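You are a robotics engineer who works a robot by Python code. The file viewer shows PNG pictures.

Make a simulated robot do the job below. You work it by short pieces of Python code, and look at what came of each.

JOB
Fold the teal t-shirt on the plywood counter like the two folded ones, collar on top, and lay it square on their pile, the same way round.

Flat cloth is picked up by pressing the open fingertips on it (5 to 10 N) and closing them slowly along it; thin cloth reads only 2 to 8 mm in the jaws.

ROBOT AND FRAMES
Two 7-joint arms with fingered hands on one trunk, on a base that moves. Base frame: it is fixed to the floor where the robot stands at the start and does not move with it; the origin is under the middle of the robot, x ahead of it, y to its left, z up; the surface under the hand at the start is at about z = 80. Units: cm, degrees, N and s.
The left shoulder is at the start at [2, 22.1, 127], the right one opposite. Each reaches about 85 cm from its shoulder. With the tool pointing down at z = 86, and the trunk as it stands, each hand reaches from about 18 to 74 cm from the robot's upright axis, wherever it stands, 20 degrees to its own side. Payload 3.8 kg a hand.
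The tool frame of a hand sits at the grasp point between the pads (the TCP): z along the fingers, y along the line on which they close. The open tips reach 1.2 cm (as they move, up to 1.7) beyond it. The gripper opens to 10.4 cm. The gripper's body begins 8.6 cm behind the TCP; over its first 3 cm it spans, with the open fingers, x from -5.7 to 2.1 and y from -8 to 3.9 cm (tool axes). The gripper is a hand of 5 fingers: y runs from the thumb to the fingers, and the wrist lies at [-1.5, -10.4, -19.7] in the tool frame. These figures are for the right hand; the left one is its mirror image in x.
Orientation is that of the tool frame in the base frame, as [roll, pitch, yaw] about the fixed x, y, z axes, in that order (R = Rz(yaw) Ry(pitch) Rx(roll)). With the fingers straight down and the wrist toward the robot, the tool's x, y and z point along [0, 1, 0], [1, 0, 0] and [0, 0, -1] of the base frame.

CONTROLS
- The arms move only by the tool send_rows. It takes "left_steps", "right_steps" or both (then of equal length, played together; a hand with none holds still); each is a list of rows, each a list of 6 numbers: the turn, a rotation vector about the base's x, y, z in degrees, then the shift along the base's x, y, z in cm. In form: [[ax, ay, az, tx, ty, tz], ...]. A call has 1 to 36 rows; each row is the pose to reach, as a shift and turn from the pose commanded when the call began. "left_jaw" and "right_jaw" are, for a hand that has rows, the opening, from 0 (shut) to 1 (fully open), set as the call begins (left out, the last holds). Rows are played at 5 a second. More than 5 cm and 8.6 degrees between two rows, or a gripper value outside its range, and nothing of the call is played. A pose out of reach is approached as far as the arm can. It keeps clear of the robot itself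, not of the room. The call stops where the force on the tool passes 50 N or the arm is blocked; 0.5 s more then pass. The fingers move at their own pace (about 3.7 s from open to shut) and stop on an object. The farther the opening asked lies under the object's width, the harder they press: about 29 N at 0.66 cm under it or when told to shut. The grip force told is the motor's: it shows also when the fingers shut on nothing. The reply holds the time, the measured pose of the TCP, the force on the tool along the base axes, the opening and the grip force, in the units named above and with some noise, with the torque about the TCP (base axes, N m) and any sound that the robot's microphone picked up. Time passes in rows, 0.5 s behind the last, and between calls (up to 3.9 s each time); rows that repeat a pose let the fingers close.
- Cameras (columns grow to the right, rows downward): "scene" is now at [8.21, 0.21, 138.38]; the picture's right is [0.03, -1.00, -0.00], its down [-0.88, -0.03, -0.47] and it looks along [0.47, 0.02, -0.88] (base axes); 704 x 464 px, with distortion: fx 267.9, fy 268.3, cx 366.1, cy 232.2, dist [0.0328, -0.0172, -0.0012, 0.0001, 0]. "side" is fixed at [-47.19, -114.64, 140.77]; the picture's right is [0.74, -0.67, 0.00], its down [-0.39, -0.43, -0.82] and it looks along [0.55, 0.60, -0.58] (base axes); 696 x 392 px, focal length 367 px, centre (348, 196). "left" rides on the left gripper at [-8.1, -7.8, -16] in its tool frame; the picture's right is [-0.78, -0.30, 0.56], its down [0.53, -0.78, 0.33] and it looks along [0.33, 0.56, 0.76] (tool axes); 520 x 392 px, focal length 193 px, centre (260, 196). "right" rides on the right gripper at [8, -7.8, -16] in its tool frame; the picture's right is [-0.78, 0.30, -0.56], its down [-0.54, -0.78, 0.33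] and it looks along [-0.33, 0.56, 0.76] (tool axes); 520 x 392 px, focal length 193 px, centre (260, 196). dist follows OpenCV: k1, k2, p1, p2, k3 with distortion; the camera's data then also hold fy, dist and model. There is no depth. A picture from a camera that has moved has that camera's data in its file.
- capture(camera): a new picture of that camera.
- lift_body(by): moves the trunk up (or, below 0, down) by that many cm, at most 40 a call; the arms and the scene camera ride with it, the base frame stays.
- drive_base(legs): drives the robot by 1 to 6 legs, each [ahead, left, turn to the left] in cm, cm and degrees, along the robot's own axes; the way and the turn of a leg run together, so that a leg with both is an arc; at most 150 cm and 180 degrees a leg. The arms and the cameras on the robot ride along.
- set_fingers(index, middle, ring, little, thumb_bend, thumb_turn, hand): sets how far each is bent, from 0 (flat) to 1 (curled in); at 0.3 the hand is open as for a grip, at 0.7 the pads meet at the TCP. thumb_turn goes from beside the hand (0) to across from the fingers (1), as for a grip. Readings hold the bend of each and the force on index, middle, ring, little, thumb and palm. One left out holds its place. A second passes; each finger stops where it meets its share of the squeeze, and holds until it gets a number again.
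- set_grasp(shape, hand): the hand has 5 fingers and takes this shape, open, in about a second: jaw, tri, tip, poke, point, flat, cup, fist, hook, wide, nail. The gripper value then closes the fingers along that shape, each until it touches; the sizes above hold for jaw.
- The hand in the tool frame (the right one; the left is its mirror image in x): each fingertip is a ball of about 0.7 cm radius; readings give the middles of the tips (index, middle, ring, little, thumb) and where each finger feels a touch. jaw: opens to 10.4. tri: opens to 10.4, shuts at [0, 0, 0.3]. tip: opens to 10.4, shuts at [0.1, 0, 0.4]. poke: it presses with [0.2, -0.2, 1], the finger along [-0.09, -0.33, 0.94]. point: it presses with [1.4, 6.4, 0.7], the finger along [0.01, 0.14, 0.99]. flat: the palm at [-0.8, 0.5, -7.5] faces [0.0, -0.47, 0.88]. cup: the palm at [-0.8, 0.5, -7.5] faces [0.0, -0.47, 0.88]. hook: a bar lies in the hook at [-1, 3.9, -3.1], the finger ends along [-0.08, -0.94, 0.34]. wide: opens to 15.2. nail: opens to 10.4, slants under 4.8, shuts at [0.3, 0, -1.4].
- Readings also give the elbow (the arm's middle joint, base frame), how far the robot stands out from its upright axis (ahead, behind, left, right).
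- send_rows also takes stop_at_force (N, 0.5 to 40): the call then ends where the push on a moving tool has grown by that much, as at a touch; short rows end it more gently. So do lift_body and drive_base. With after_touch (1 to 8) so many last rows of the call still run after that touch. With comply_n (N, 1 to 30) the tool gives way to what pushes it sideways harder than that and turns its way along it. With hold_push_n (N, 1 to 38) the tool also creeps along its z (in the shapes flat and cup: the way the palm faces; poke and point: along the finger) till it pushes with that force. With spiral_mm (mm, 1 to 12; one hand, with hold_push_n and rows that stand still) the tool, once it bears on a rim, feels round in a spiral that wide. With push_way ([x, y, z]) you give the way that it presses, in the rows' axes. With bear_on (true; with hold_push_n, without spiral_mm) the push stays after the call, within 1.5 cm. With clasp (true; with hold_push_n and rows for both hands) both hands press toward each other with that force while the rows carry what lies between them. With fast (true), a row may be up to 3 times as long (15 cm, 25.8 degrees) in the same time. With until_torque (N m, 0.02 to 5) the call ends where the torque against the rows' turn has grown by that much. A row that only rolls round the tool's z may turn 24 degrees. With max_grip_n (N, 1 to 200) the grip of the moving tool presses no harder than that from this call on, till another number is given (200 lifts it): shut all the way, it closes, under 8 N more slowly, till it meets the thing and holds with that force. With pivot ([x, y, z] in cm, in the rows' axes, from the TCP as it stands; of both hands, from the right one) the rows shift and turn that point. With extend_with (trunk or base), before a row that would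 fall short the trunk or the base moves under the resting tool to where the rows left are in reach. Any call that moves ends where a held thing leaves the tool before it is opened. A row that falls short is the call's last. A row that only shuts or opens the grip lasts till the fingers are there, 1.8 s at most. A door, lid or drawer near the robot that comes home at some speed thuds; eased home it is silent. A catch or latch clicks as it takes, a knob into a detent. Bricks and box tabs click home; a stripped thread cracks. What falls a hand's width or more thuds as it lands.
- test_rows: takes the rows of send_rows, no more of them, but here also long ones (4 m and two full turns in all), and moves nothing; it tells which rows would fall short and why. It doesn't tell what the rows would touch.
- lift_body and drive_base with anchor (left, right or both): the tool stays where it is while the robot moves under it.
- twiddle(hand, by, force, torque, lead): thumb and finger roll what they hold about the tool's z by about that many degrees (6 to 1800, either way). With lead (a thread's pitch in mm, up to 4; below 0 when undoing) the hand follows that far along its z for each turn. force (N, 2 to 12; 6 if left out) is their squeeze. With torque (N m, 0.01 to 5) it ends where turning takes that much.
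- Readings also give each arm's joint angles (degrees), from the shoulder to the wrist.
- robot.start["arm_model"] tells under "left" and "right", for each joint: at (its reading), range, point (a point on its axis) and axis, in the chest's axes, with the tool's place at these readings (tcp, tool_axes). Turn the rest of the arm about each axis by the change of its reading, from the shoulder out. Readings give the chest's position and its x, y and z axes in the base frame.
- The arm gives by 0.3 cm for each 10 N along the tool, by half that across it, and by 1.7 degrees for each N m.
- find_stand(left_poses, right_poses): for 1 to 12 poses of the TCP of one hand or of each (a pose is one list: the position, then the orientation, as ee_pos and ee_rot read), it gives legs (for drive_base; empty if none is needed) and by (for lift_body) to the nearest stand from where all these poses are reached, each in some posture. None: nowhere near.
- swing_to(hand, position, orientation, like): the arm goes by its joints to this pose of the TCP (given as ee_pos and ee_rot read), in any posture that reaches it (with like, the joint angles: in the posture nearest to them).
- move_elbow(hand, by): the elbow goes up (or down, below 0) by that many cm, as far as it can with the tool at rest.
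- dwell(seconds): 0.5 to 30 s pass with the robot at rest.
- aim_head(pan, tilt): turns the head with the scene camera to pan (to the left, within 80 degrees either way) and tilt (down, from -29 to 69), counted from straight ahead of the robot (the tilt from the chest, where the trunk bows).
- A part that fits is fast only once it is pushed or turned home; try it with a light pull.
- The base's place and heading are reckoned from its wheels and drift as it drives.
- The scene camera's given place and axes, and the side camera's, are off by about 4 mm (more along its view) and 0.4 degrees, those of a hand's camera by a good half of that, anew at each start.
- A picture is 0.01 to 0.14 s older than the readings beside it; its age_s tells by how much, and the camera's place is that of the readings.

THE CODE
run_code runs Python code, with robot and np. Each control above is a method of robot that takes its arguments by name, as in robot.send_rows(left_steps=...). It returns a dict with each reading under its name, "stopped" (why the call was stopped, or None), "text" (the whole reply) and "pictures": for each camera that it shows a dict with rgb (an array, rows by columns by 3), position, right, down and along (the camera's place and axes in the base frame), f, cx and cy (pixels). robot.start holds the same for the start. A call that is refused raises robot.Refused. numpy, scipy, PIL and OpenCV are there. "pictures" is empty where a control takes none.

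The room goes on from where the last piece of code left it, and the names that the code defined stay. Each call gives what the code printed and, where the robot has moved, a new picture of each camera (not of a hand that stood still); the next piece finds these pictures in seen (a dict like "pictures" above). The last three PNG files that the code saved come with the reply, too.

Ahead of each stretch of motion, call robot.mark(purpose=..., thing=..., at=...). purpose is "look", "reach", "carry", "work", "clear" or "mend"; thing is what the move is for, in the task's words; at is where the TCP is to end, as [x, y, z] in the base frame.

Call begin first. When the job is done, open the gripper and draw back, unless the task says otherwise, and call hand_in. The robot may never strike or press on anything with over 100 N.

Request:
begin()

```text
The code runs in /workdir/runs/start0.
t: 0.0
left_ee_pos: [45.02, 21.79, 111.24]
left_ee_rot: [179.9, -0.1, 89.9]
left_wrist_force: [0.0, 0.0, 0.0]
left_wrist_torque: [0.0, 0.0, 0.0]
left_finger_gap: 10.36
left_grip_force: 0.2
left_shape: jaw
left_bend: [0.3, 0.3, 0.3, 0.3, 0.3, 0.97]
left_finger forces: [0.0, 0.0, 0.0, 0.1, 0.0, 0.1]
left_fingertips: [[-0.53, 5.77, 0.3], [1.07, 5.88, 0.39], [2.84, 6.0, -0.01], [4.3, 5.74, -1.92], [-0.02, -5.9, 0.24]]
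left_joint angles: [30.6, 23.8, -7.1, 127.8, 24.3, -113.5, 21.4]
left_elbow: [17.49, 33.6, 104.8]
right_ee_pos: [43.75, -16.67, 106.1]
right_ee_rot: [179.7, -0.2, 90.1]
right_wrist_force: [0.0, 0.0, 0.0]
right_wrist_torque: [0.0, 0.0, 0.0]
right_finger_gap: 10.36
right_grip_force: 0.0
right_shape: jaw
right_bend: [0.3, 0.3, 0.3, 0.3, 0.3, 0.97]
right_finger forces: [0.0, 0.0, 0.0, 0.0, 0.1, 0.0]
right_fingertips: [[0.67, 5.81, 0.25], [-1.14, 5.84, 0.41], [-2.76, 5.8, -0.05], [-4.31, 5.65, -1.82], [0.01, -5.94, 0.18]]
right_joint angles: [64.7, 61.6, -63.5, 130.7, 48.0, -83.3, 64.5]
right_elbow: [17.09, -46.5, 120.7]
trunk travel left (down, up): [-34.2, 11.5]
robot x, y, heading: [-0.08, 0.21, -0.1]
stands out: [53.0, 32.0, 40.0, 54.0]
chest position: [-1.93, -0.01, 127.1]
chest axes: [[0.9993, 0.0, -0.0363], [0.0, 1.0, 0.0], [0.0363, 0.0, 0.9993]]
head pan, tilt: [1.8, 60.0]
at 0 s; pictures: scene, right, left, side
```

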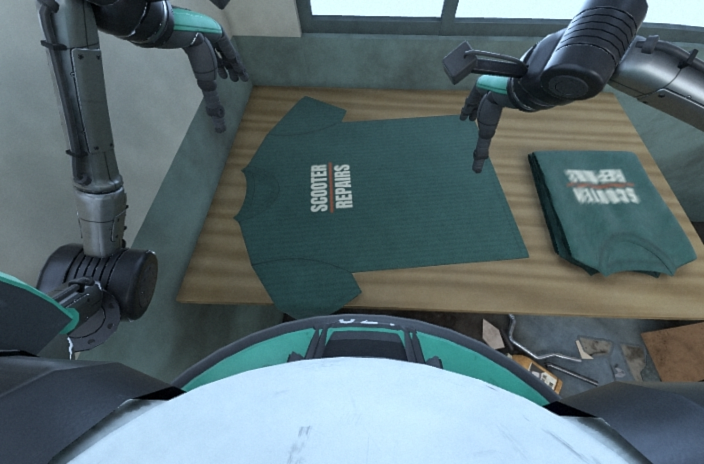

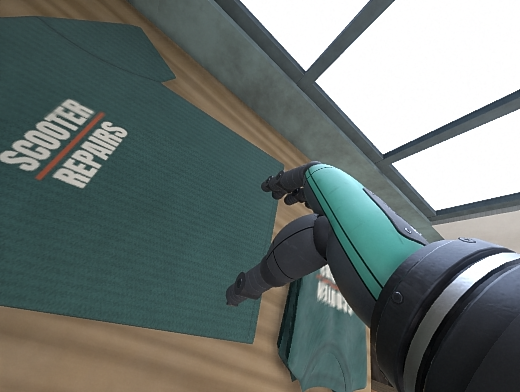

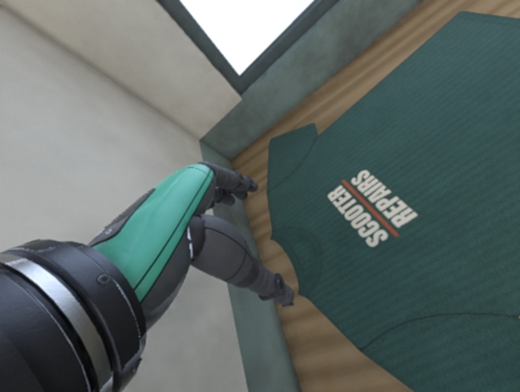

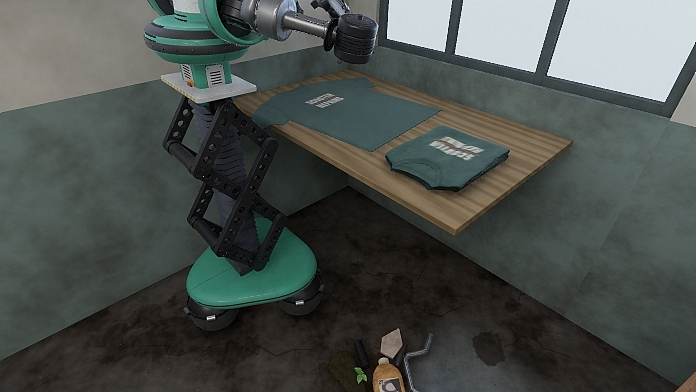

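```python
import cv2, numpy as np
from PIL import Image
S=robot.start
print(S.keys())
for k,v in S['pictures'].items():
    print(k,{a:(b if a!='rgb' else b.shape) for a,b in v.items()})
print(S['arm_model'])
P=S['pictures']
Image.fromarray(P['scene']['rgb']).resize((1408,928),Image.LANCZOS).save('scene2.png')
Image.fromarray(P['side']['rgb'][40:260,220:600]).resize((1520,880),Image.LANCZOS).save('side2.png')
```

```text
dict_keys(['stopped', 'text', 't', 'left_ee_pos', 'left_ee_rot', 'left_wrist_force', 'left_wrist_torque', 'left_finger_gap', 'left_grip_force', 'left_shape', 'left_bend', 'left_finger forces', 'left_fingertips', 'left_joint angles', 'left_elbow', 'right_ee_pos', 'right_ee_rot', 'right_wrist_force', 'right_wrist_torque', 'right_finger_gap', 'right_grip_force', 'right_shape', 'right_bend', 'right_finger forces', 'right_fingertips', 'right_joint angles', 'right_elbow', 'trunk travel left (down, up)', 'robot x, y, heading', 'stands out', 'chest position', 'chest axes', 'head pan, tilt', 'pictures', 'arm_model'])
scene {'position': array([  8.21,   0.21, 138.38]), 'right': array([ 0.0321, -0.9995, -0.0012]), 'down': array([-0.8832, -0.0278, -0.4683]), 'along': array([ 0.468 ,  0.0161, -0.8836]), 'f': 267.9, 'cx': 366.1, 'cy': 232.2, 'fy': 268.3, 'dist': array([ 0.0328, -0.0172, -0.0012,  0.0001,  0.    ]), 'model': 'radial', 'age_s': 0.047, 'rgb': (464, 704, 3)}
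right {'position': array([ 35.83,  -8.76, 122.06]), 'right': array([ 0.2945, -0.7778,  0.5552]), 'down': array([-0.7734, -0.5353, -0.3395]), 'along': array([ 0.5613, -0.3295, -0.7592]), 'f': 193.1, 'cx': 260.0, 'cy': 196.0, 'age_s': 0.044, 'rgb': (392, 520, 3)}
left {'position': array([ 37.22,  13.67, 127.21]), 'right': array([-0.2958, -0.7742, -0.5596]), 'down': array([-0.7756,  0.5366, -0.3325]), 'along': array([ 0.5577,  0.3356, -0.7592]), 'f': 193.1, 'cx': 260.0, 'cy': 196.0, 'age_s': 0.027, 'rgb': (392, 520, 3)}
side {'position': array([ -47.19, -114.64,  140.77]), 'right': array([ 0.7399, -0.6728,  0.    ]), 'down': array([-0.3873, -0.4259, -0.8177]), 'along': array([ 0.5501,  0.605 , -0.5757]), 'f': 367.2, 'cx': 348.0, 'cy': 196.0, 'age_s': 0.035, 'rgb': (392, 696, 3)}
{'left': {'at': [30.6, 23.82, -7.12, 127.79, 24.28, -113.5, 21.41], 'range': [[-66.0, 170.0], [-23.0, 147.0], [-147.0, 147.0], [2.0, 144.0], [-164.0, 164.0], [-115.0, 115.0], [-172.0, 172.0]], 'point': [[3.98, 15.21, 0.03], [3.98, 22.11, 0.02], [8.06, 25.65, -6.87], [20.18, 33.57, -21.6], [27.16, 30.77, -13.7], [36.3, 23.25, 5.2], [39.77, 23.26, 0.94]], 'axis': [[0.0, -1.0, 0.0], [0.8606, 0.0, 0.5093], [-0.4659, -0.4039, 0.7873], [0.0974, -0.9077, -0.408], [-0.4095, 0.3371, -0.8477], [-0.2842, -0.9301, -0.2326], [-0.6317, -0.0008, 0.7752]], 'slides': [False, False, False, False, False, False, False], 'tcp': [47.48, 21.78, -14.11], 'tool_axes': [[0.0013, 1.0, 0.0022], [0.9993, -0.0014, 0.038], [0.038, 0.0021, -0.9993]]}, 'right': {'at': [64.69, 61.55, -63.52, 130.75, 47.98, -83.27, 64.53], 'range': [[-66.0, 170.0], [-23.0, 147.0], [-147.0, 147.0], [2.0, 144.0], [-164.0, 164.0], [-115.0, 115.0], [-172.0, 172.0]], 'point': [[3.98, -15.21, 0.03], [3.98, -22.11, 0.03], [7.75, -29.81, -1.76], [19.22, -46.52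, -5.72], [26.15, -38.26, -4.12], [35.12, -18.25, -0.03], [38.61, -18.23, -4.28]], 'axis': [[0.0, -1.0, 0.0], [-0.4274, 0.0, -0.904], [0.4306, -0.8793, -0.2036], [0.0281, -0.2124, 0.9768], [0.4023, 0.8969, 0.1835], [0.6986, -0.4303, 0.5717], [0.6348, 0.004, -0.7727]], 'slides': [False, False, False, False, False, False, False], 'tcp': [46.38, -16.66, -19.3], 'tool_axes': [[-0.0023, 1.0, 0.0033], [0.9991, 0.0022, 0.0419], [0.0419, 0.0034, -0.9991]]}}
at 0 s; pictures: scene2.png, side2.png
```

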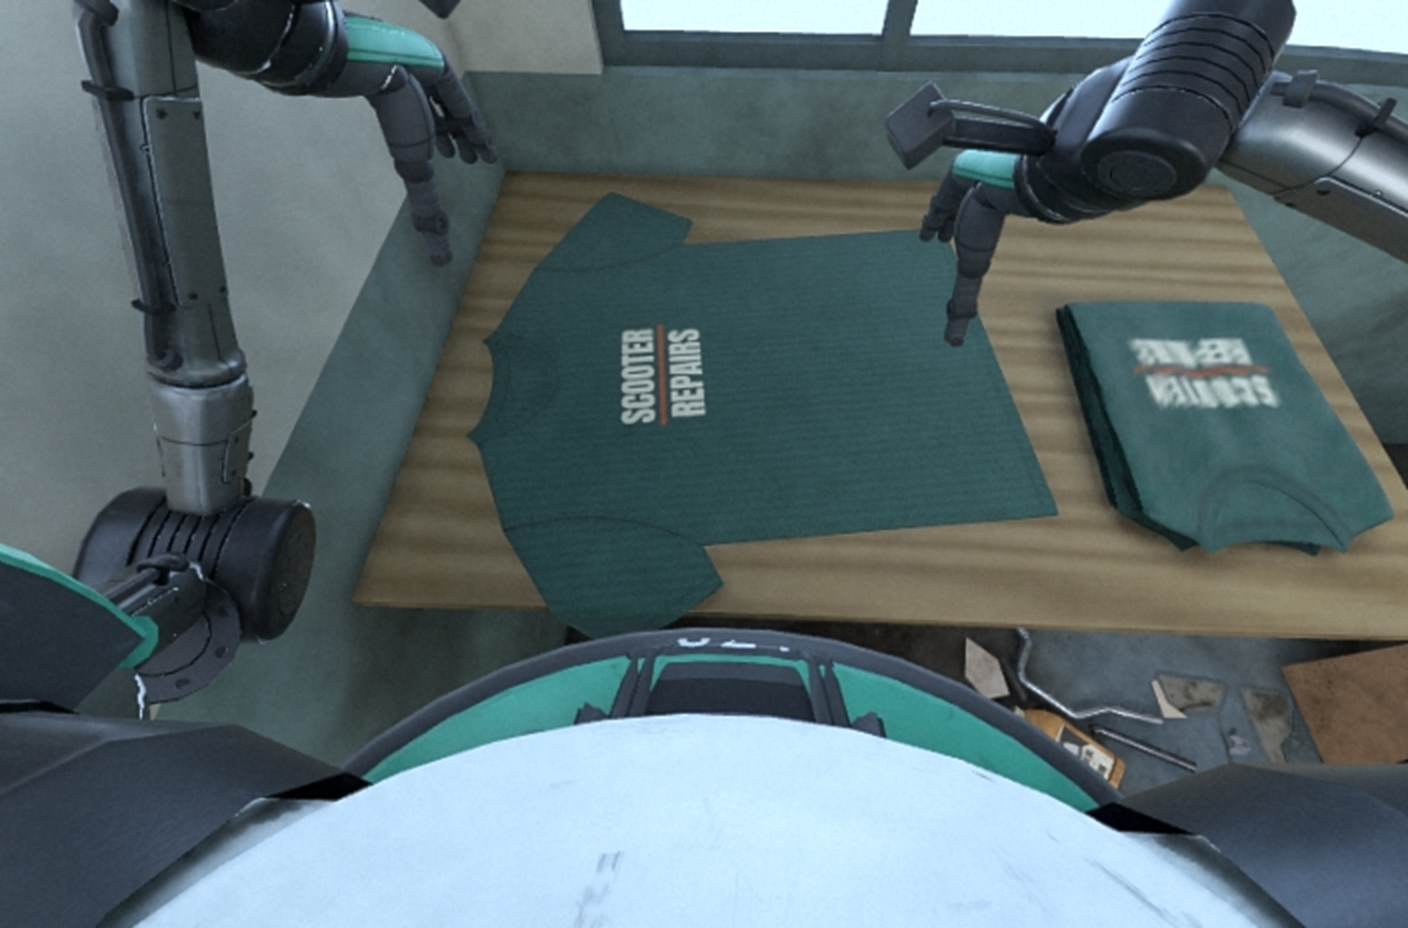

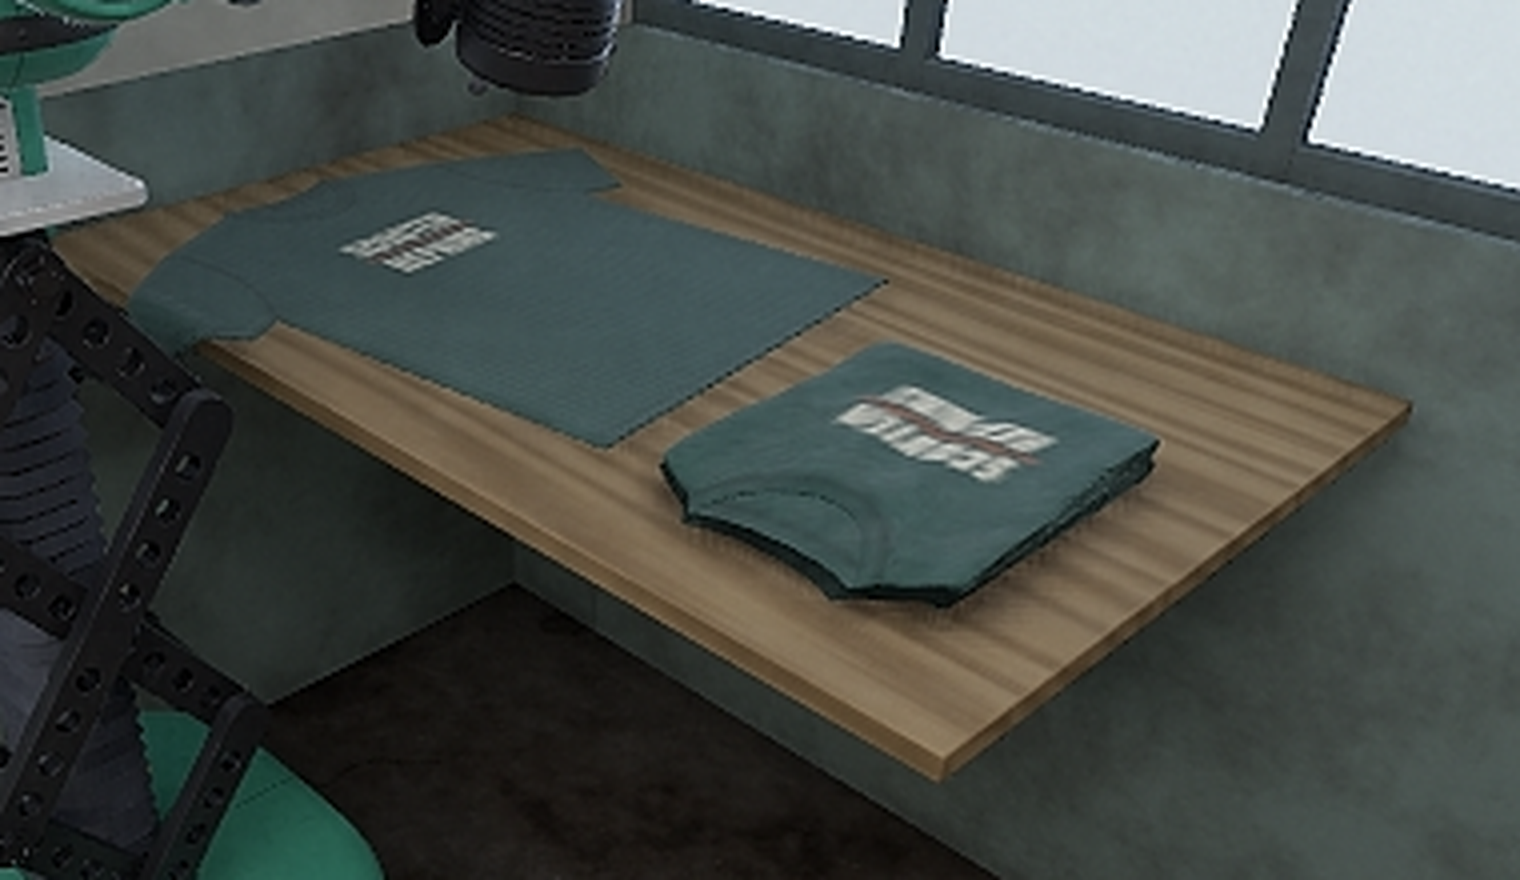

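```python
def proj(c,X):
    X=np.asarray(X,float); d=X-np.array(c['position'])
    x=d@np.array(c['right']); y=d@np.array(c['down']); z=d@np.array(c['along'])
    z=np.where(z<1e-3,1e-3,z)
    x=x/z;y=y/z
    if 'dist' in c:
        k1,k2,p1,p2,k3=c['dist']; r2=np.minimum(x*x+y*y,4.0)
        f=1+k1*r2+k2*r2*r2+k3*r2**3
        x,y=x*f+2*p1*x*y+p2*(r2+2*x*x), y*f+p1*(r2+2*y*y)+2*p2*x*y
    return np.stack([c['f']*x+c['cx'], c.get('fy',c['f'])*y+c['cy']],-1)
def ray(c,u,v):
    if 'dist' in c:
        K=np.array([[c['f'],0,c['cx']],[0,c.get('fy',c['f']),c['cy']],[0,0,1]])
        x,y=cv2.undistortPointsIter(np.array([[[u,v]]],float),K,np.array(c['dist']),None,None,(3,50,1e-9))[0,0]
    else:
        x=(u-c['cx'])/c['f'];y=(v-c['cy'])/c['f']
    d=x*np.array(c['right'])+y*np.array(c['down'])+np.array(c['along'])
    return np.array(c['position']),d/np.linalg.norm(d)
def onz(c,u,v,z):
    o,d=ray(c,u,v); return o+d*(z-o[2])/d[2]
def tri(obs):
    A=np.zeros((3,3));b=np.zeros(3);R=[]
    for c,u,v in obs:
        o,d=ray(c,u,v);M=np.eye(3)-np.outer(d,d);A+=M;b+=M@o;R.append((o,M))
    X=np.linalg.solve(A,b)
    return X.round(2),[round(float(np.linalg.norm(M@(X-o))),2) for o,M in R]
def top(c,z=80,xr=(5,100),yr=(-90,55),s=9,name=None,grid=True,gain=1.0,step=10):
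    xs=np.arange(xr[1],xr[0],-1/s);ys=np.arange(yr[1],yr[0],-1/s)
    Y,X=np.meshgrid(ys,xs)
    uv=proj(c,np.stack([X,Y,np.full_like(X,z)],-1)).astype(np.float32)
    im=cv2.remap(c['rgb'],uv[...,0],uv[...,1],cv2.INTER_CUBIC)
    im=np.clip(im.astype(float)*gain,0,255).astype(np.uint8)
    if grid:
        ov=im.copy()
        for x in range(int(np.ceil(xr[0]/step)*step),int(xr[1])+1,step):
            r=int(round((xr[1]-x)*s));cv2.line(ov,(0,r),(im.shape[1],r),(255,255,0),1)
        for y in range(int(np.ceil(yr[0]/step)*step),int(yr[1])+1,step):
            r=int(round((yr[1]-y)*s));cv2.line(ov,(r,0),(r,im.shape[0]),(255,255,0),1)
        im=cv2.addWeighted(im,.72,ov,.28,0)
        for x in range(int(np.ceil(xr[0]/step)*step),int(xr[1])+1,step):
            r=int(round((xr[1]-x)*s));cv2.putText(im,str(x),(2,r-2),0,.45,(255,255,0),1)
        for y in range(int(np.ceil(yr[0]/step)*step),int(yr[1])+1,step):
            r=int(round((yr[1]-y)*s));cv2.putText(im,str(y),(r+2,12),0,.45,(255,255,0),1)
    if name: Image.fromarray(im).save(name)
    return im
sc,sd=P['scene'],P['side']
f2=lambda u,v:(sc,u/2-.25,v/2-.25)
f4=lambda u,v:(sd,220+u/4-.375,40+v/4-.375)
print('hem near',tri([f2(1057,514),f4(609,447)]))
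print('far left corner',tri([f2(506,171),f4(515,114)]))
print('far right corner',tri([f2(1225,185),f4(1412,402)]))
print('far sleeve tip',tri([f2(612,192),f4(583,149)]))
print('far sleeve low',tri([f2(692,220),f4(621,186)]))
print('pile far left',tri([f2(1068,304),f4(885,343)]))
print('pile far right',tri([f2(1268,305),f4(1160,440)]))
print('pile near right',tri([f2(1392,514),f4(962,592)]))
print('pile collar r',tri([f2(1345,551),f4(853,590)]))
print('pile collar l',tri([f2(1208,553),f4(690,514)]))
top(sc,80,name='top_scene.png',gain=1.3);top(sd,80,name='top_side.png',gain=1.5)
```

```text
hem near (array([ 34.18, -36.86,  80.21]), [0.45, 0.45])
far left corner (array([95.03, 41.81, 80.07]), [0.36, 0.36])
far right corner (array([ 95.34, -79.83,  79.69]), [0.46, 0.46])
far sleeve tip (array([89.79, 22.83, 80.52]), [0.42, 0.42])
far sleeve low (array([83.03,  9.12, 80.65]), [0.26, 0.26])
pile far left (array([ 63.83, -43.82,  83.29]), [0.23, 0.23])
pile far right (array([ 64.4 , -70.72,  83.37]), [0.36, 0.36])
pile near right (array([ 33.96, -72.14,  82.84]), [0.29, 0.29])
pile collar r (array([ 29.9 , -65.9 ,  81.76]), [0.29, 0.29])
pile collar l (array([ 29.21, -50.79,  81.77]), [0.25, 0.25])
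at 0 s; pictures: top_scene.png, top_side.png
```

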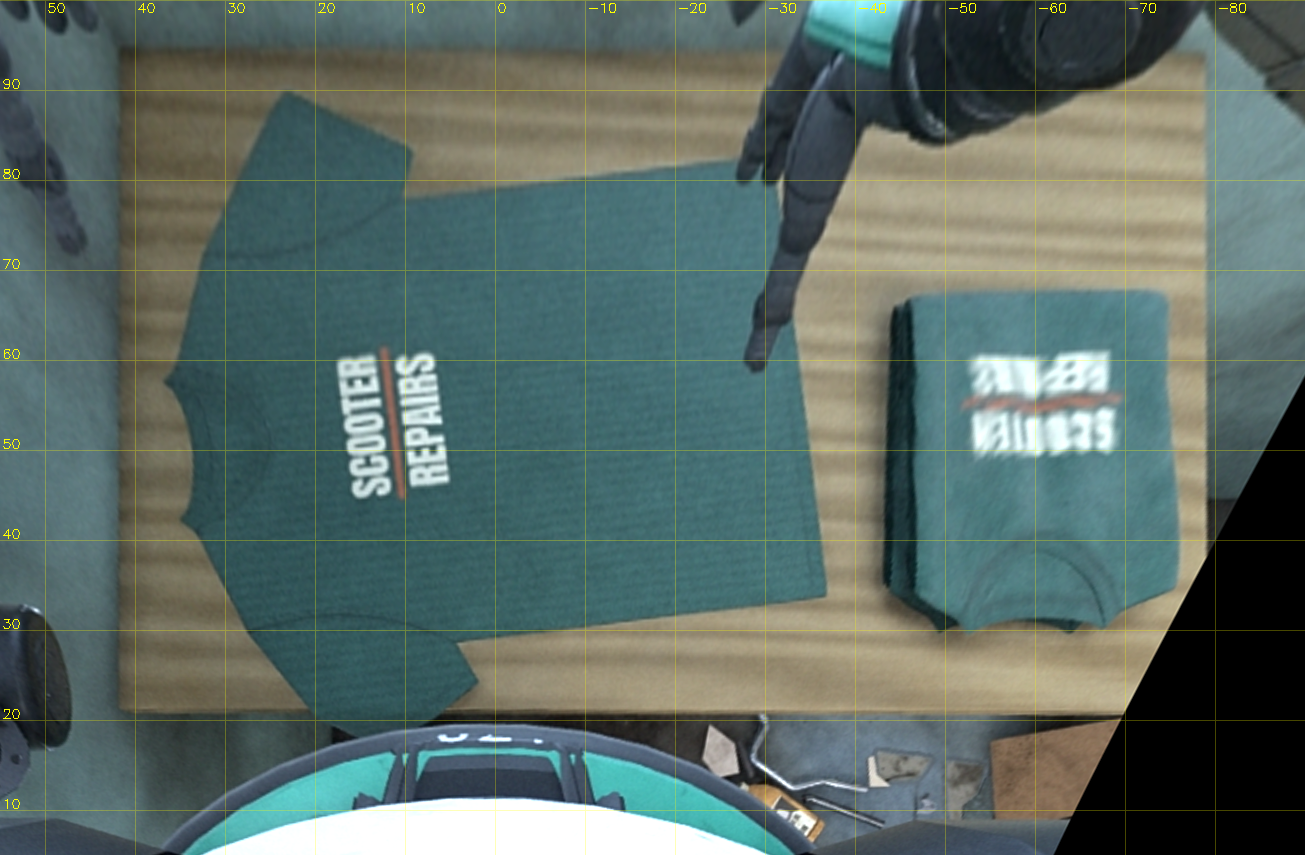

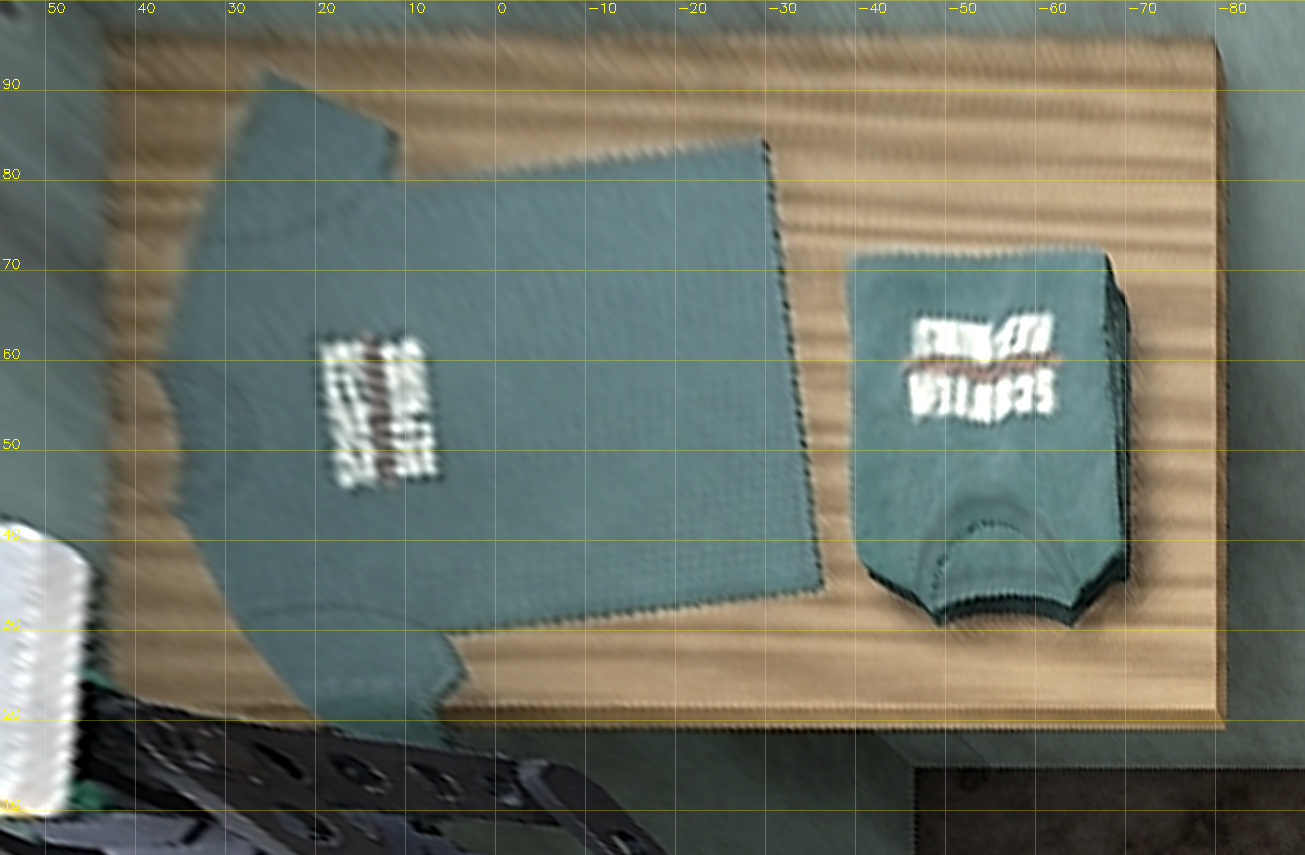

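```python
def crop(c,box,k,name=None,gain=1.0):
    im=c['rgb'][box[1]:box[3],box[0]:box[2]]
    im=cv2.resize(im,None,fx=k,fy=k,interpolation=cv2.INTER_CUBIC)
    im=np.clip(im.astype(float)*gain,0,255).astype(np.uint8)
    if name: Image.fromarray(im).save(name)
    return im
a=top(sc,80.3,xr=(25,75),yr=(0,42),s=16,grid=False,gain=2.2)
b=top(P['left'],80.3,xr=(25,75),yr=(0,42),s=16,grid=False,gain=2.5)
Image.fromarray(np.hstack([a,b])).save('a.png')
a=top(sc,83.2,xr=(25,70),yr=(-78,-38),s=16,gain=1.6,step=5)
b=top(sd,83.2,xr=(25,70),yr=(-78,-38),s=16,gain=1.8,step=5)
Image.fromarray(np.hstack([a,b])).save('b.png')
a=crop(P['right'],(250,250,390,392),6,gain=2.2)
b=crop(sc,(510,140,704,282),6,gain=1.7)
Image.fromarray(np.hstack([a,b])).save('c.png')
```

```text
at 0 s; pictures: a.png, b.png
```

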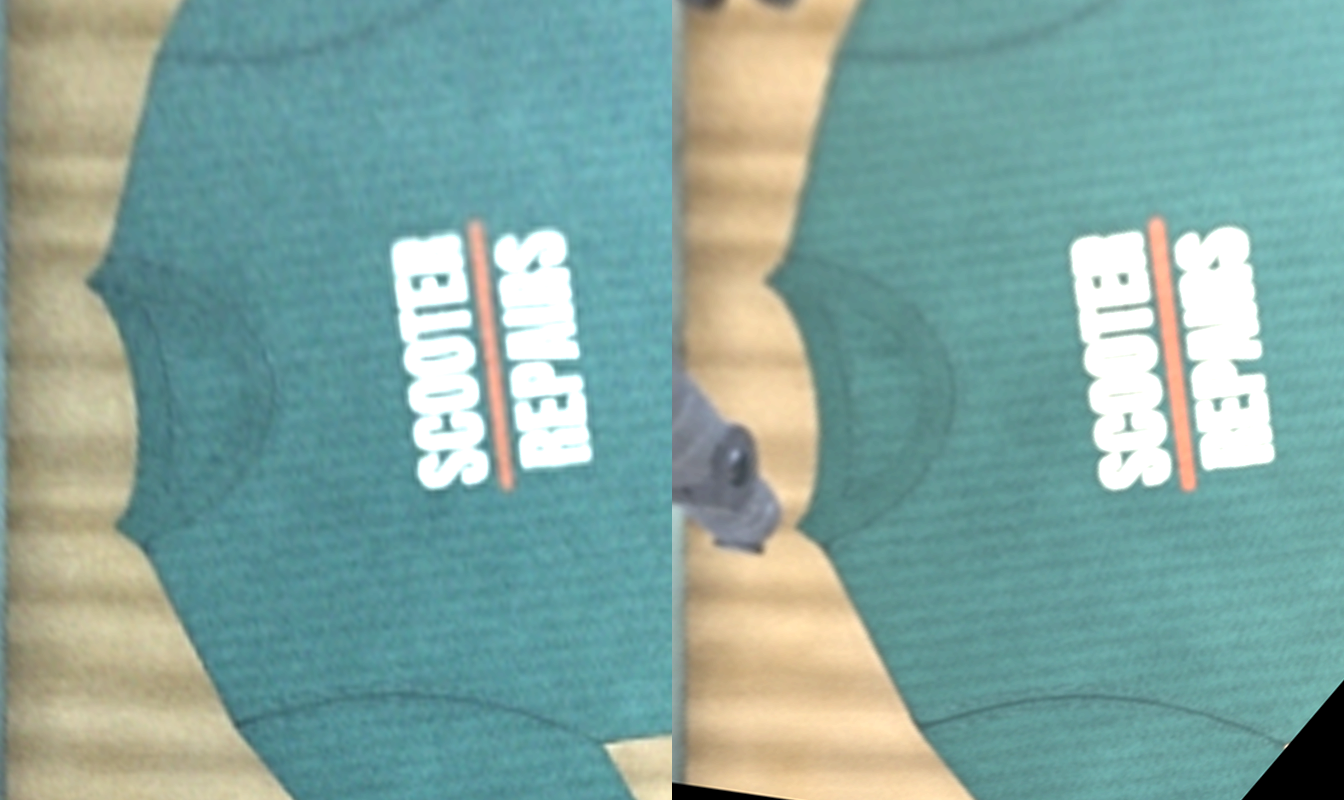

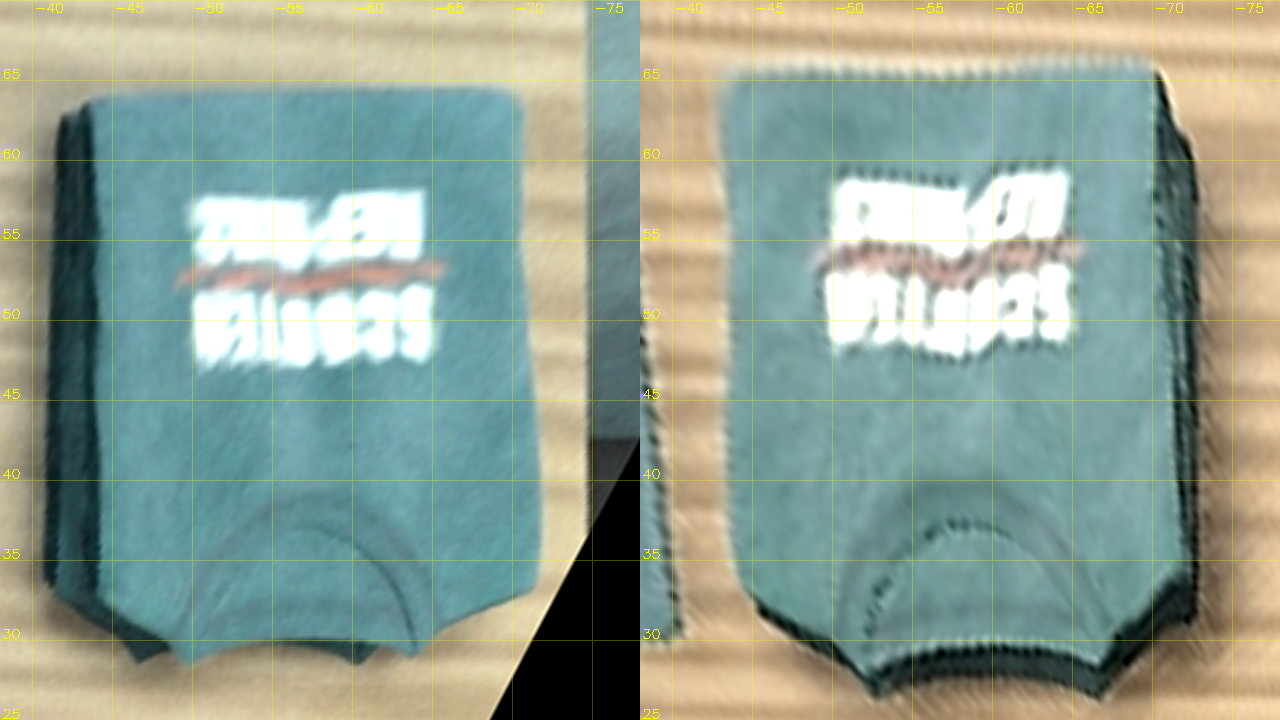

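```python
a=top(sd,0,xr=(-60,100),yr=(-130,50),s=4,gain=2.2,step=20)
b=top(sc,0,xr=(-60,100),yr=(-130,50),s=4,gain=1.6,step=20)
Image.fromarray(np.hstack([a,b])).save('a.png')
crop(sd,(120,0,460,392),3,'b.png',gain=1.8)
print(S['text'])
print([m for m in dir(robot) if not m.startswith('_')])
```

```text
t: 0.0
left_ee_pos: [45.02, 21.79, 111.24]
left_ee_rot: [179.9, -0.1, 89.9]
left_wrist_force: [0.0, 0.0, 0.0]
left_wrist_torque: [0.0, 0.0, 0.0]
left_finger_gap: 10.36
left_grip_force: 0.2
left_shape: jaw
left_bend: [0.3, 0.3, 0.3, 0.3, 0.3, 0.97]
left_finger forces: [0.0, 0.0, 0.0, 0.1, 0.0, 0.1]
left_fingertips: [[-0.53, 5.77, 0.3], [1.07, 5.88, 0.39], [2.84, 6.0, -0.01], [4.3, 5.74, -1.92], [-0.02, -5.9, 0.24]]
left_joint angles: [30.6, 23.8, -7.1, 127.8, 24.3, -113.5, 21.4]
left_elbow: [17.49, 33.6, 104.8]
right_ee_pos: [43.75, -16.67, 106.1]
right_ee_rot: [179.7, -0.2, 90.1]
right_wrist_force: [0.0, 0.0, 0.0]
right_wrist_torque: [0.0, 0.0, 0.0]
right_finger_gap: 10.36
right_grip_force: 0.0
right_shape: jaw
right_bend: [0.3, 0.3, 0.3, 0.3, 0.3, 0.97]
right_finger forces: [0.0, 0.0, 0.0, 0.0, 0.1, 0.0]
right_fingertips: [[0.67, 5.81, 0.25], [-1.14, 5.84, 0.41], [-2.76, 5.8, -0.05], [-4.31, 5.65, -1.82], [0.01, -5.94, 0.18]]
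right_joint angles: [64.7, 61.6, -63.5, 130.7, 48.0, -83.3, 64.5]
right_elbow: [17.09, -46.5, 120.7]
trunk travel left (down, up): [-34.2, 11.5]
robot x, y, heading: [-0.08, 0.21, -0.1]
stands out: [53.0, 32.0, 40.0, 54.0]
chest position: [-1.93, -0.01, 127.1]
chest axes: [[0.9993, 0.0, -0.0363], [0.0, 1.0, 0.0], [0.0363, 0.0, 0.9993]]
head pan, tilt: [1.8, 60.0]
['Refused', 'start']
at 0 s; pictures: a.png, b.png
```

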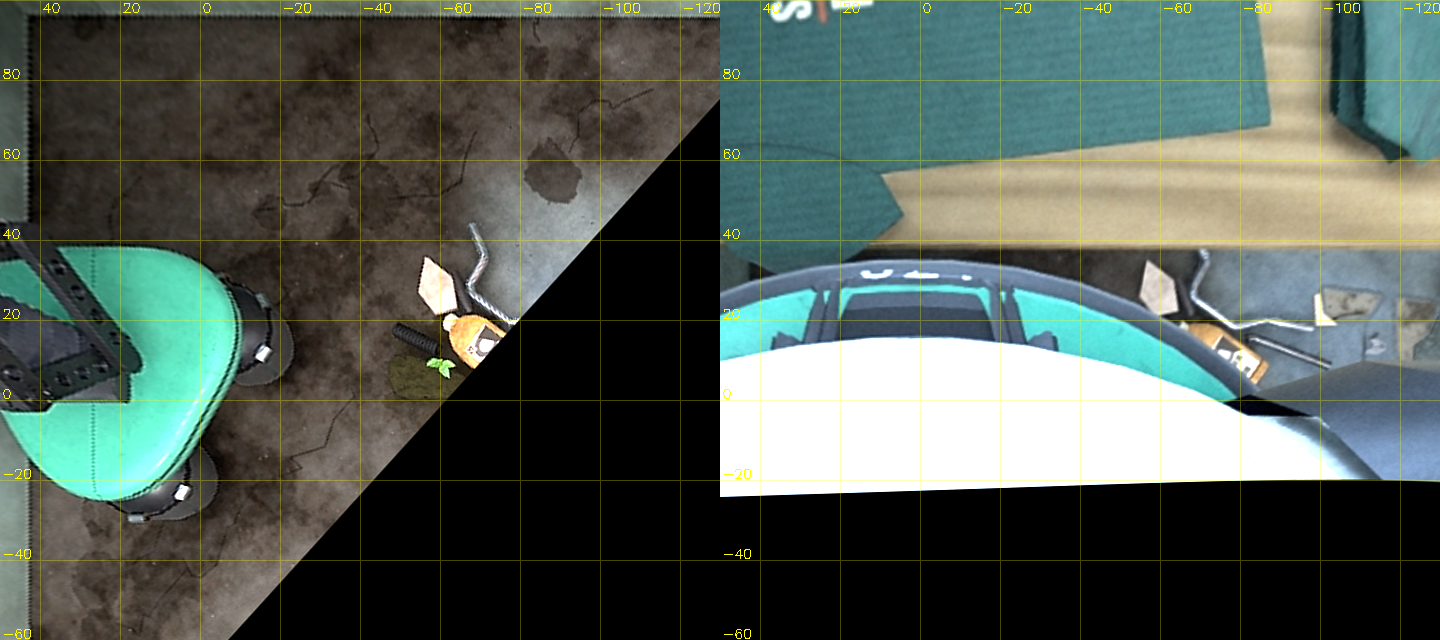

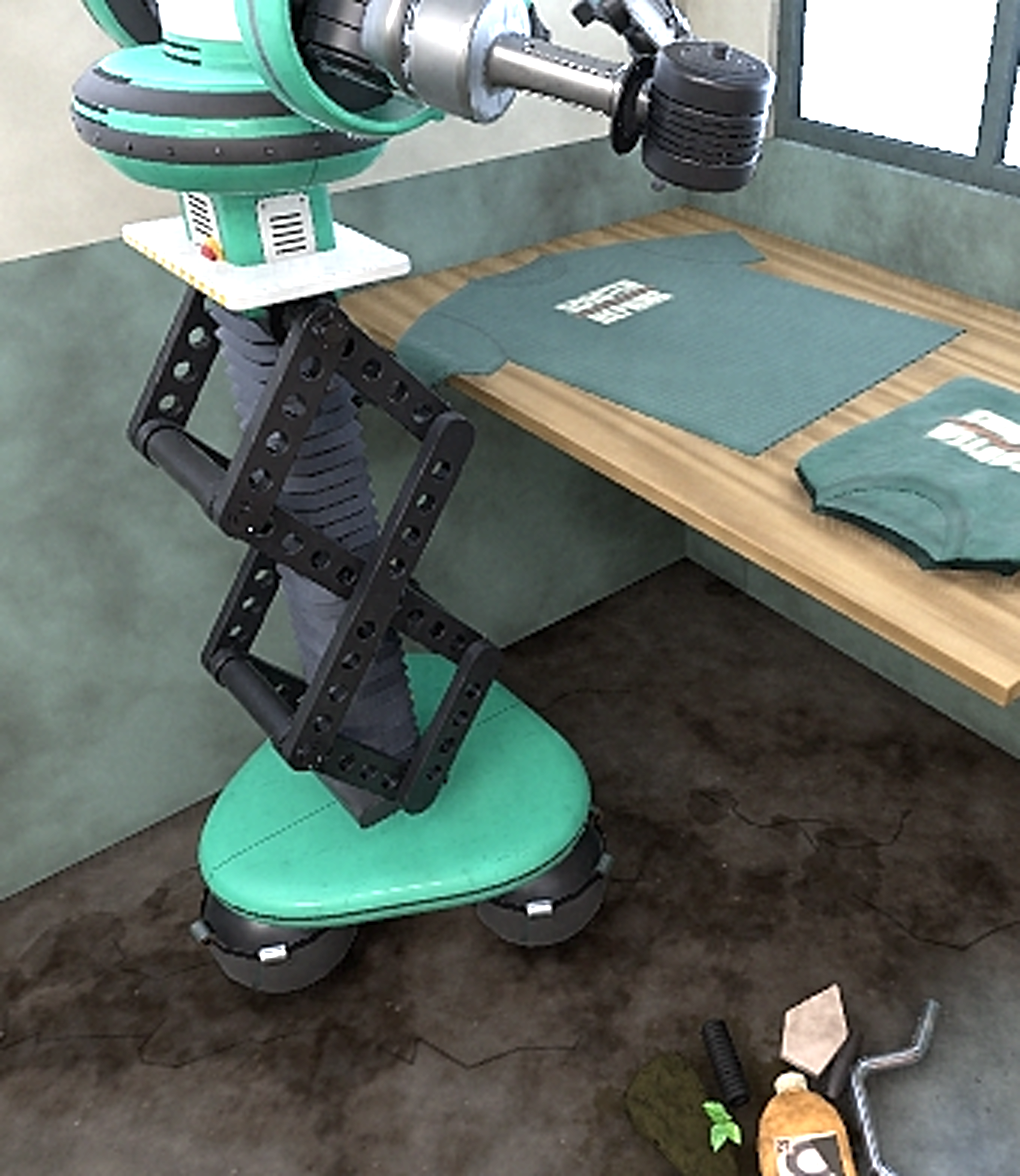

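```python
from scipy.spatial.transform import Rotation as Rot
from scipy.optimize import least_squares
for (u,v,r) in [(212.7,311.7,25),(301,296.7,21)]:
    o,d=ray(sd,u,v)
    for R in (8,9,10,11):
        X=onz(sd,u,v,R); print(R,X.round(1),'px rad',round(367.2*R/((X-o)@sd['along']),1))
# white plate corners
for (u,v) in [(410,262),(245,298),(122,228)]:
    print([onz(sd,120+u/3,v/3,z).round(1) for z in (90,95,100)])
AM=S['arm_model']
def fk(h,q):
    m=AM[h];R=np.eye(3);t=np.zeros(3);pts=[]
    for i in range(7):
        p=np.array(m['point'][i]);a=np.array(m['axis'][i]);a=a/np.linalg.norm(a)
        pts.append(R@p+t)
        Ri=Rot.from_rotvec(a*np.radians(q[i]-m['at'][i])).as_matrix()
        t=t+R@(p-Ri@p);R=R@Ri
    return R@np.array(m['tcp'])+t, R@np.array(m['tool_axes']).T, np.array(pts)
CH0=(np.array(S['chest position']),np.array(S['chest axes']).T)
def chest(bx=0,by=0,hd=0,dz=0):
    Rz=Rot.from_euler('z',hd,degrees=True).as_matrix()
    return Rz@CH0[0]+[bx,by,dz], Rz@CH0[1]
def ik(h,p,R,ch,q0=None,n=1,seed=0):
    m=AM[h];lo,hi=np.array(m['range']).T
    pc=ch[1].T@(np.array(p)-ch[0]);Rc=ch[1].T@R
    def f(q,qr):
        a,b,_=fk(h,q)
        return np.r_[a-pc,Rot.from_matrix(b@Rc.T).as_rotvec()*30,0.0005*(q-qr)]
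    rng=np.random.default_rng(seed);out=[]
    for k in range(n):
        qr=np.array(q0 if q0 is not None else m['at'],float) if k==0 else rng.uniform(lo,hi)
        qr=np.clip(qr,lo+1.1,hi-1.1)
        r=least_squares(f,qr,bounds=(lo+1,hi-1),args=(qr,),max_nfev=60)
        e=np.linalg.norm(r.fun[:6]);pts=fk(h,r.x)[2]@ch[1].T+ch[0]
        out.append((round(e,2),r.x.round(0),pts[3].round(0)))
    out.sort(key=lambda x:x[0]);return out
R0=Rot.from_euler('xyz',[180,0,90],degrees=True).as_matrix()
def ori(yaw=0,tilt=0,side=0):
    # yaw about z; tilt>0: fingers point forward; side>0: fingers point to the left
    return (Rot.from_euler('z',yaw,degrees=True)*Rot.from_euler('y',-tilt,degrees=True)*Rot.from_euler('x',side,degrees=True)).as_matrix()@R0
def eul(R): return Rot.from_matrix(R).as_euler('xyz',degrees=True).round(2).tolist()
print(ori(0,30)[:,2],ori(0,0,30)[:,2])
for h in ('left','right'):
    a,b,pts=fk(h,AM[h]['at']);print(CH0[1]@a+CH0[0],np.linalg.norm(np.diff(pts,axis=0),axis=1).round(1),(b.T@(pts[5]-a)).round(1),(b.T@(pts[6]-a)).round(1),(b.T@np.array(AM[h]['axis'][6])).round(2))
print(robot.find_stand(left_poses=[[65,-46,85]+eul(ori())],right_poses=[[65,-69,85]+eul(ori())]))
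print(robot.find_stand(left_poses=[[65,-46,85]+eul(ori(-20,20))],right_poses=[[65,-69,85]+eul(ori(-20,20))]))
```

```text
8 [-22.4  -0.1   8. ] px rad 18.4
9 [-22.6  -1.    9. ] px rad 20.9
10 [-22.8  -1.9  10. ] px rad 23.4
11 [-23.   -2.7  11. ] px rad 25.9
8 [ 10.8 -19.3   8. ] px rad 17.7
9 [ 10.3 -20.    9. ] px rad 20.1
10 [  9.9 -20.8  10. ] px rad 22.5
11 [  9.5 -21.5  11. ] px rad 24.9
[array([25.9, 22. , 90. ]), array([18.7,  8.6, 95. ]), array([ 11.5,  -4.9, 100. ])]
[array([ 3.1, 24.1, 90. ]), array([-1.8, 10.5, 95. ]), array([ -6.8,  -3.2, 100. ])]
[array([ 2.1, 64.3, 90. ]), array([-2.8, 46.7, 95. ]), array([ -7.6,  29.1, 100. ])]
[ 5.00000000e-01 -2.46519033e-32 -8.66025404e-01] [ 1.22464680e-16  5.00000000e-01 -8.66025404e-01]
[ 45.004571  21.77     111.276353] [ 6.9  8.8 20.7 10.9 22.3  5.5] [  1.5 -10.4 -19.7] [  1.5  -7.1 -15.3] [ 0.  -0.6 -0.8]
[ 43.716944 -16.67     106.129916] [ 6.9  8.8 20.7 10.9 22.3  5.5] [ -1.5 -10.4 -19.7] [ -1.5  -7.1 -15.3] [-0.   0.6  0.8]
{'stopped': None, 'text': 'legs: [[15.0, -37.5, 0.0]]\nby: -20.0', 'legs': [[15.0, -37.5, 0.0]], 'by': -20.0, 'pictures': {}}
{'stopped': None, 'text': 'legs: [[15.0, -30.0, 0.0]]\nby: -20.0', 'legs': [[15.0, -30.0, 0.0]], 'by': -20.0, 'pictures': {}}
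at 0 s; pictures: scene, side
```

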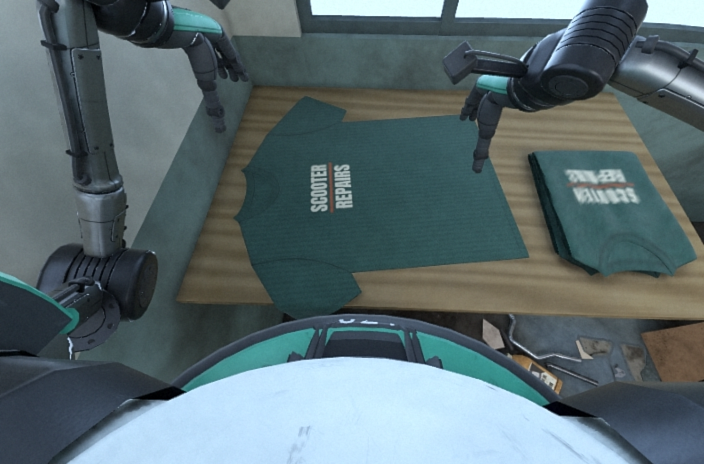

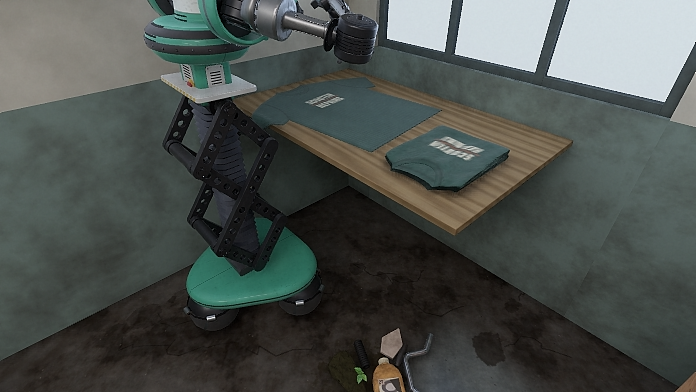

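```python
ch=chest(0,-12,0,0)
WP={'left':[((37.1,28,82),ori(7,0)),((40,28,105),ori(4,25)),((38,28.5,133),ori(0,55)),((52,28.5,120),ori(0,45)),((69,28.5,102),ori(0,30)),((38,28.5,83),ori(0,20))],
    'right':[((44.2,-32.7,82),ori(7,0)),((43,-33,105),ori(4,25)),((38,-33,133),ori(0,55)),((52,-33,120),ori(0,45)),((69,-33,102),ori(0,30)),((38,-33,83),ori(0,20))]}
for h in WP:
    q=AM[h]['at']
    for p,R in WP[h]:
        r=ik(h,p,R,ch,q)[0];q=r[1];print(h,p,r)
def rowto(p0,Ra,p,R): return np.r_[Rot.from_matrix(R@Ra.T).as_rotvec(degrees=True),np.array(p)-p0].round(3).tolist()
def pose(r,h): return np.array(r[h+'_ee_pos']),Rot.from_euler('xyz',r[h+'_ee_rot'],degrees=True).as_matrix()
rows={h:[rowto(*pose(S,h),np.array(p)+[0,12,0],R) for p,R in WP[h]] for h in WP}
t=robot.test_rows(left_steps=rows['left'],right_steps=rows['right']);print({k:v for k,v in t.items() if k!='pictures'})
```

```text
left (37.1, 28, 82) (np.float64(0.0), array([-19.,  18.,  21., 112.,  28., -60.,  -5.]), array([ -5.,  20., 101.]))
left (40, 28, 105) (np.float64(0.0), array([-18.,  20.,  37., 137.,  41., -64.,  -5.]), array([ -5.,  22., 101.]))
left (38, 28.5, 133) (np.float64(0.0), array([  4.,  36.,  56., 142.,  62., -70.,   4.]), array([  4.,  29., 105.]))
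left (52, 28.5, 120) (np.float64(0.0), array([  8.,  33.,  27., 123.,  43., -56.,  -2.]), array([  7.,  27., 104.]))
left (69, 28.5, 102) (np.float64(0.0), array([ 35.,  24.,   5.,  72.,  35., -43., -18.]), array([ 19.,  22., 106.]))
left (38, 28.5, 83) (np.float64(0.0), array([-27.,  14.,  26., 111.,  51., -36., -32.]), array([ -9.,  19., 101.]))
right (44.2, -32.7, 82) (np.float64(0.0), array([ 43.,  60., -77., 109.,  21., -48.,  65.]), array([ 14., -58., 114.]))
right (43, -33, 105) (np.float64(0.63), array([  1.,  66., -15., 143.,  12., -61.,  60.]), array([  5., -61., 115.]))
right (38, -33, 133) (np.float64(8.03), array([ 56.,  52., -10., 143.,  36., -93.,  43.]), array([ 19., -57., 118.]))
right (52, -33, 120) (np.float64(0.0), array([ 25.,  53., -19., 137.,   7., -65.,  52.]), array([ 12., -57., 111.]))
right (69, -33, 102) (np.float64(0.0), array([ 40.,  29., -32.,  85.,   8., -45.,  37.]), array([ 20., -47., 108.]))
right (38, -33, 83) (np.float64(0.0), array([ -6.,  59., -43., 123., -28., -50.,  85.]), array([  2., -58., 110.]))
{'stopped': None, 'text': 'right hand would fall short: row 2, 3, 4 (row 2: joint 4 at its end (1 is at the shoulder); short by 0.4 cm and 0.0 degrees; another posture of the arm reaches the last pose; with extend_with the robot looks for a place from which the rows are in reach)\nleft fingertips at the last pose, as now bent (base frame): [[43.5, 39.9, 84.7], [43.7, 41.6, 84.7], [43.6, 43.3, 85.1], [42.7, 44.8, 86.8], [32.5, 40.5, 80.8]]\nright fingertips at the last pose, as now bent (base frame): [[43.5, -20.4, 84.7], [43.7, -22.1, 84.7], [43.5, -23.8, 85.1], [42.7, -25.3, 86.8], [32.5, -21.0, 80.8]]', 'right hand would fall short': 'row 2, 3, 4 (row 2: joint 4 at its end (1 is at the shoulder); short by 0.4 cm and 0.0 degrees; another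 posture of the arm reaches the last pose; with extend_with the robot looks for a place from which the rows are in reach)', 'left fingertips at the last pose, as now bent (base frame)': [[43.5, 39.9, 84.7], [43.7, 41.6, 84.7], [43.6, 43.3, 85.1], [42.7, 44.8, 86.8], [32.5, 40.5, 80.8]], 'right fingertips at the last pose, as now bent (base frame)': [[43.5, -20.4, 84.7], [43.7, -22.1, 84.7], [43.5, -23.8, 85.1], [42.7, -25.3, 86.8], [32.5, -21.0, 80.8]]}
at 0 s; pictures: scene, side
```

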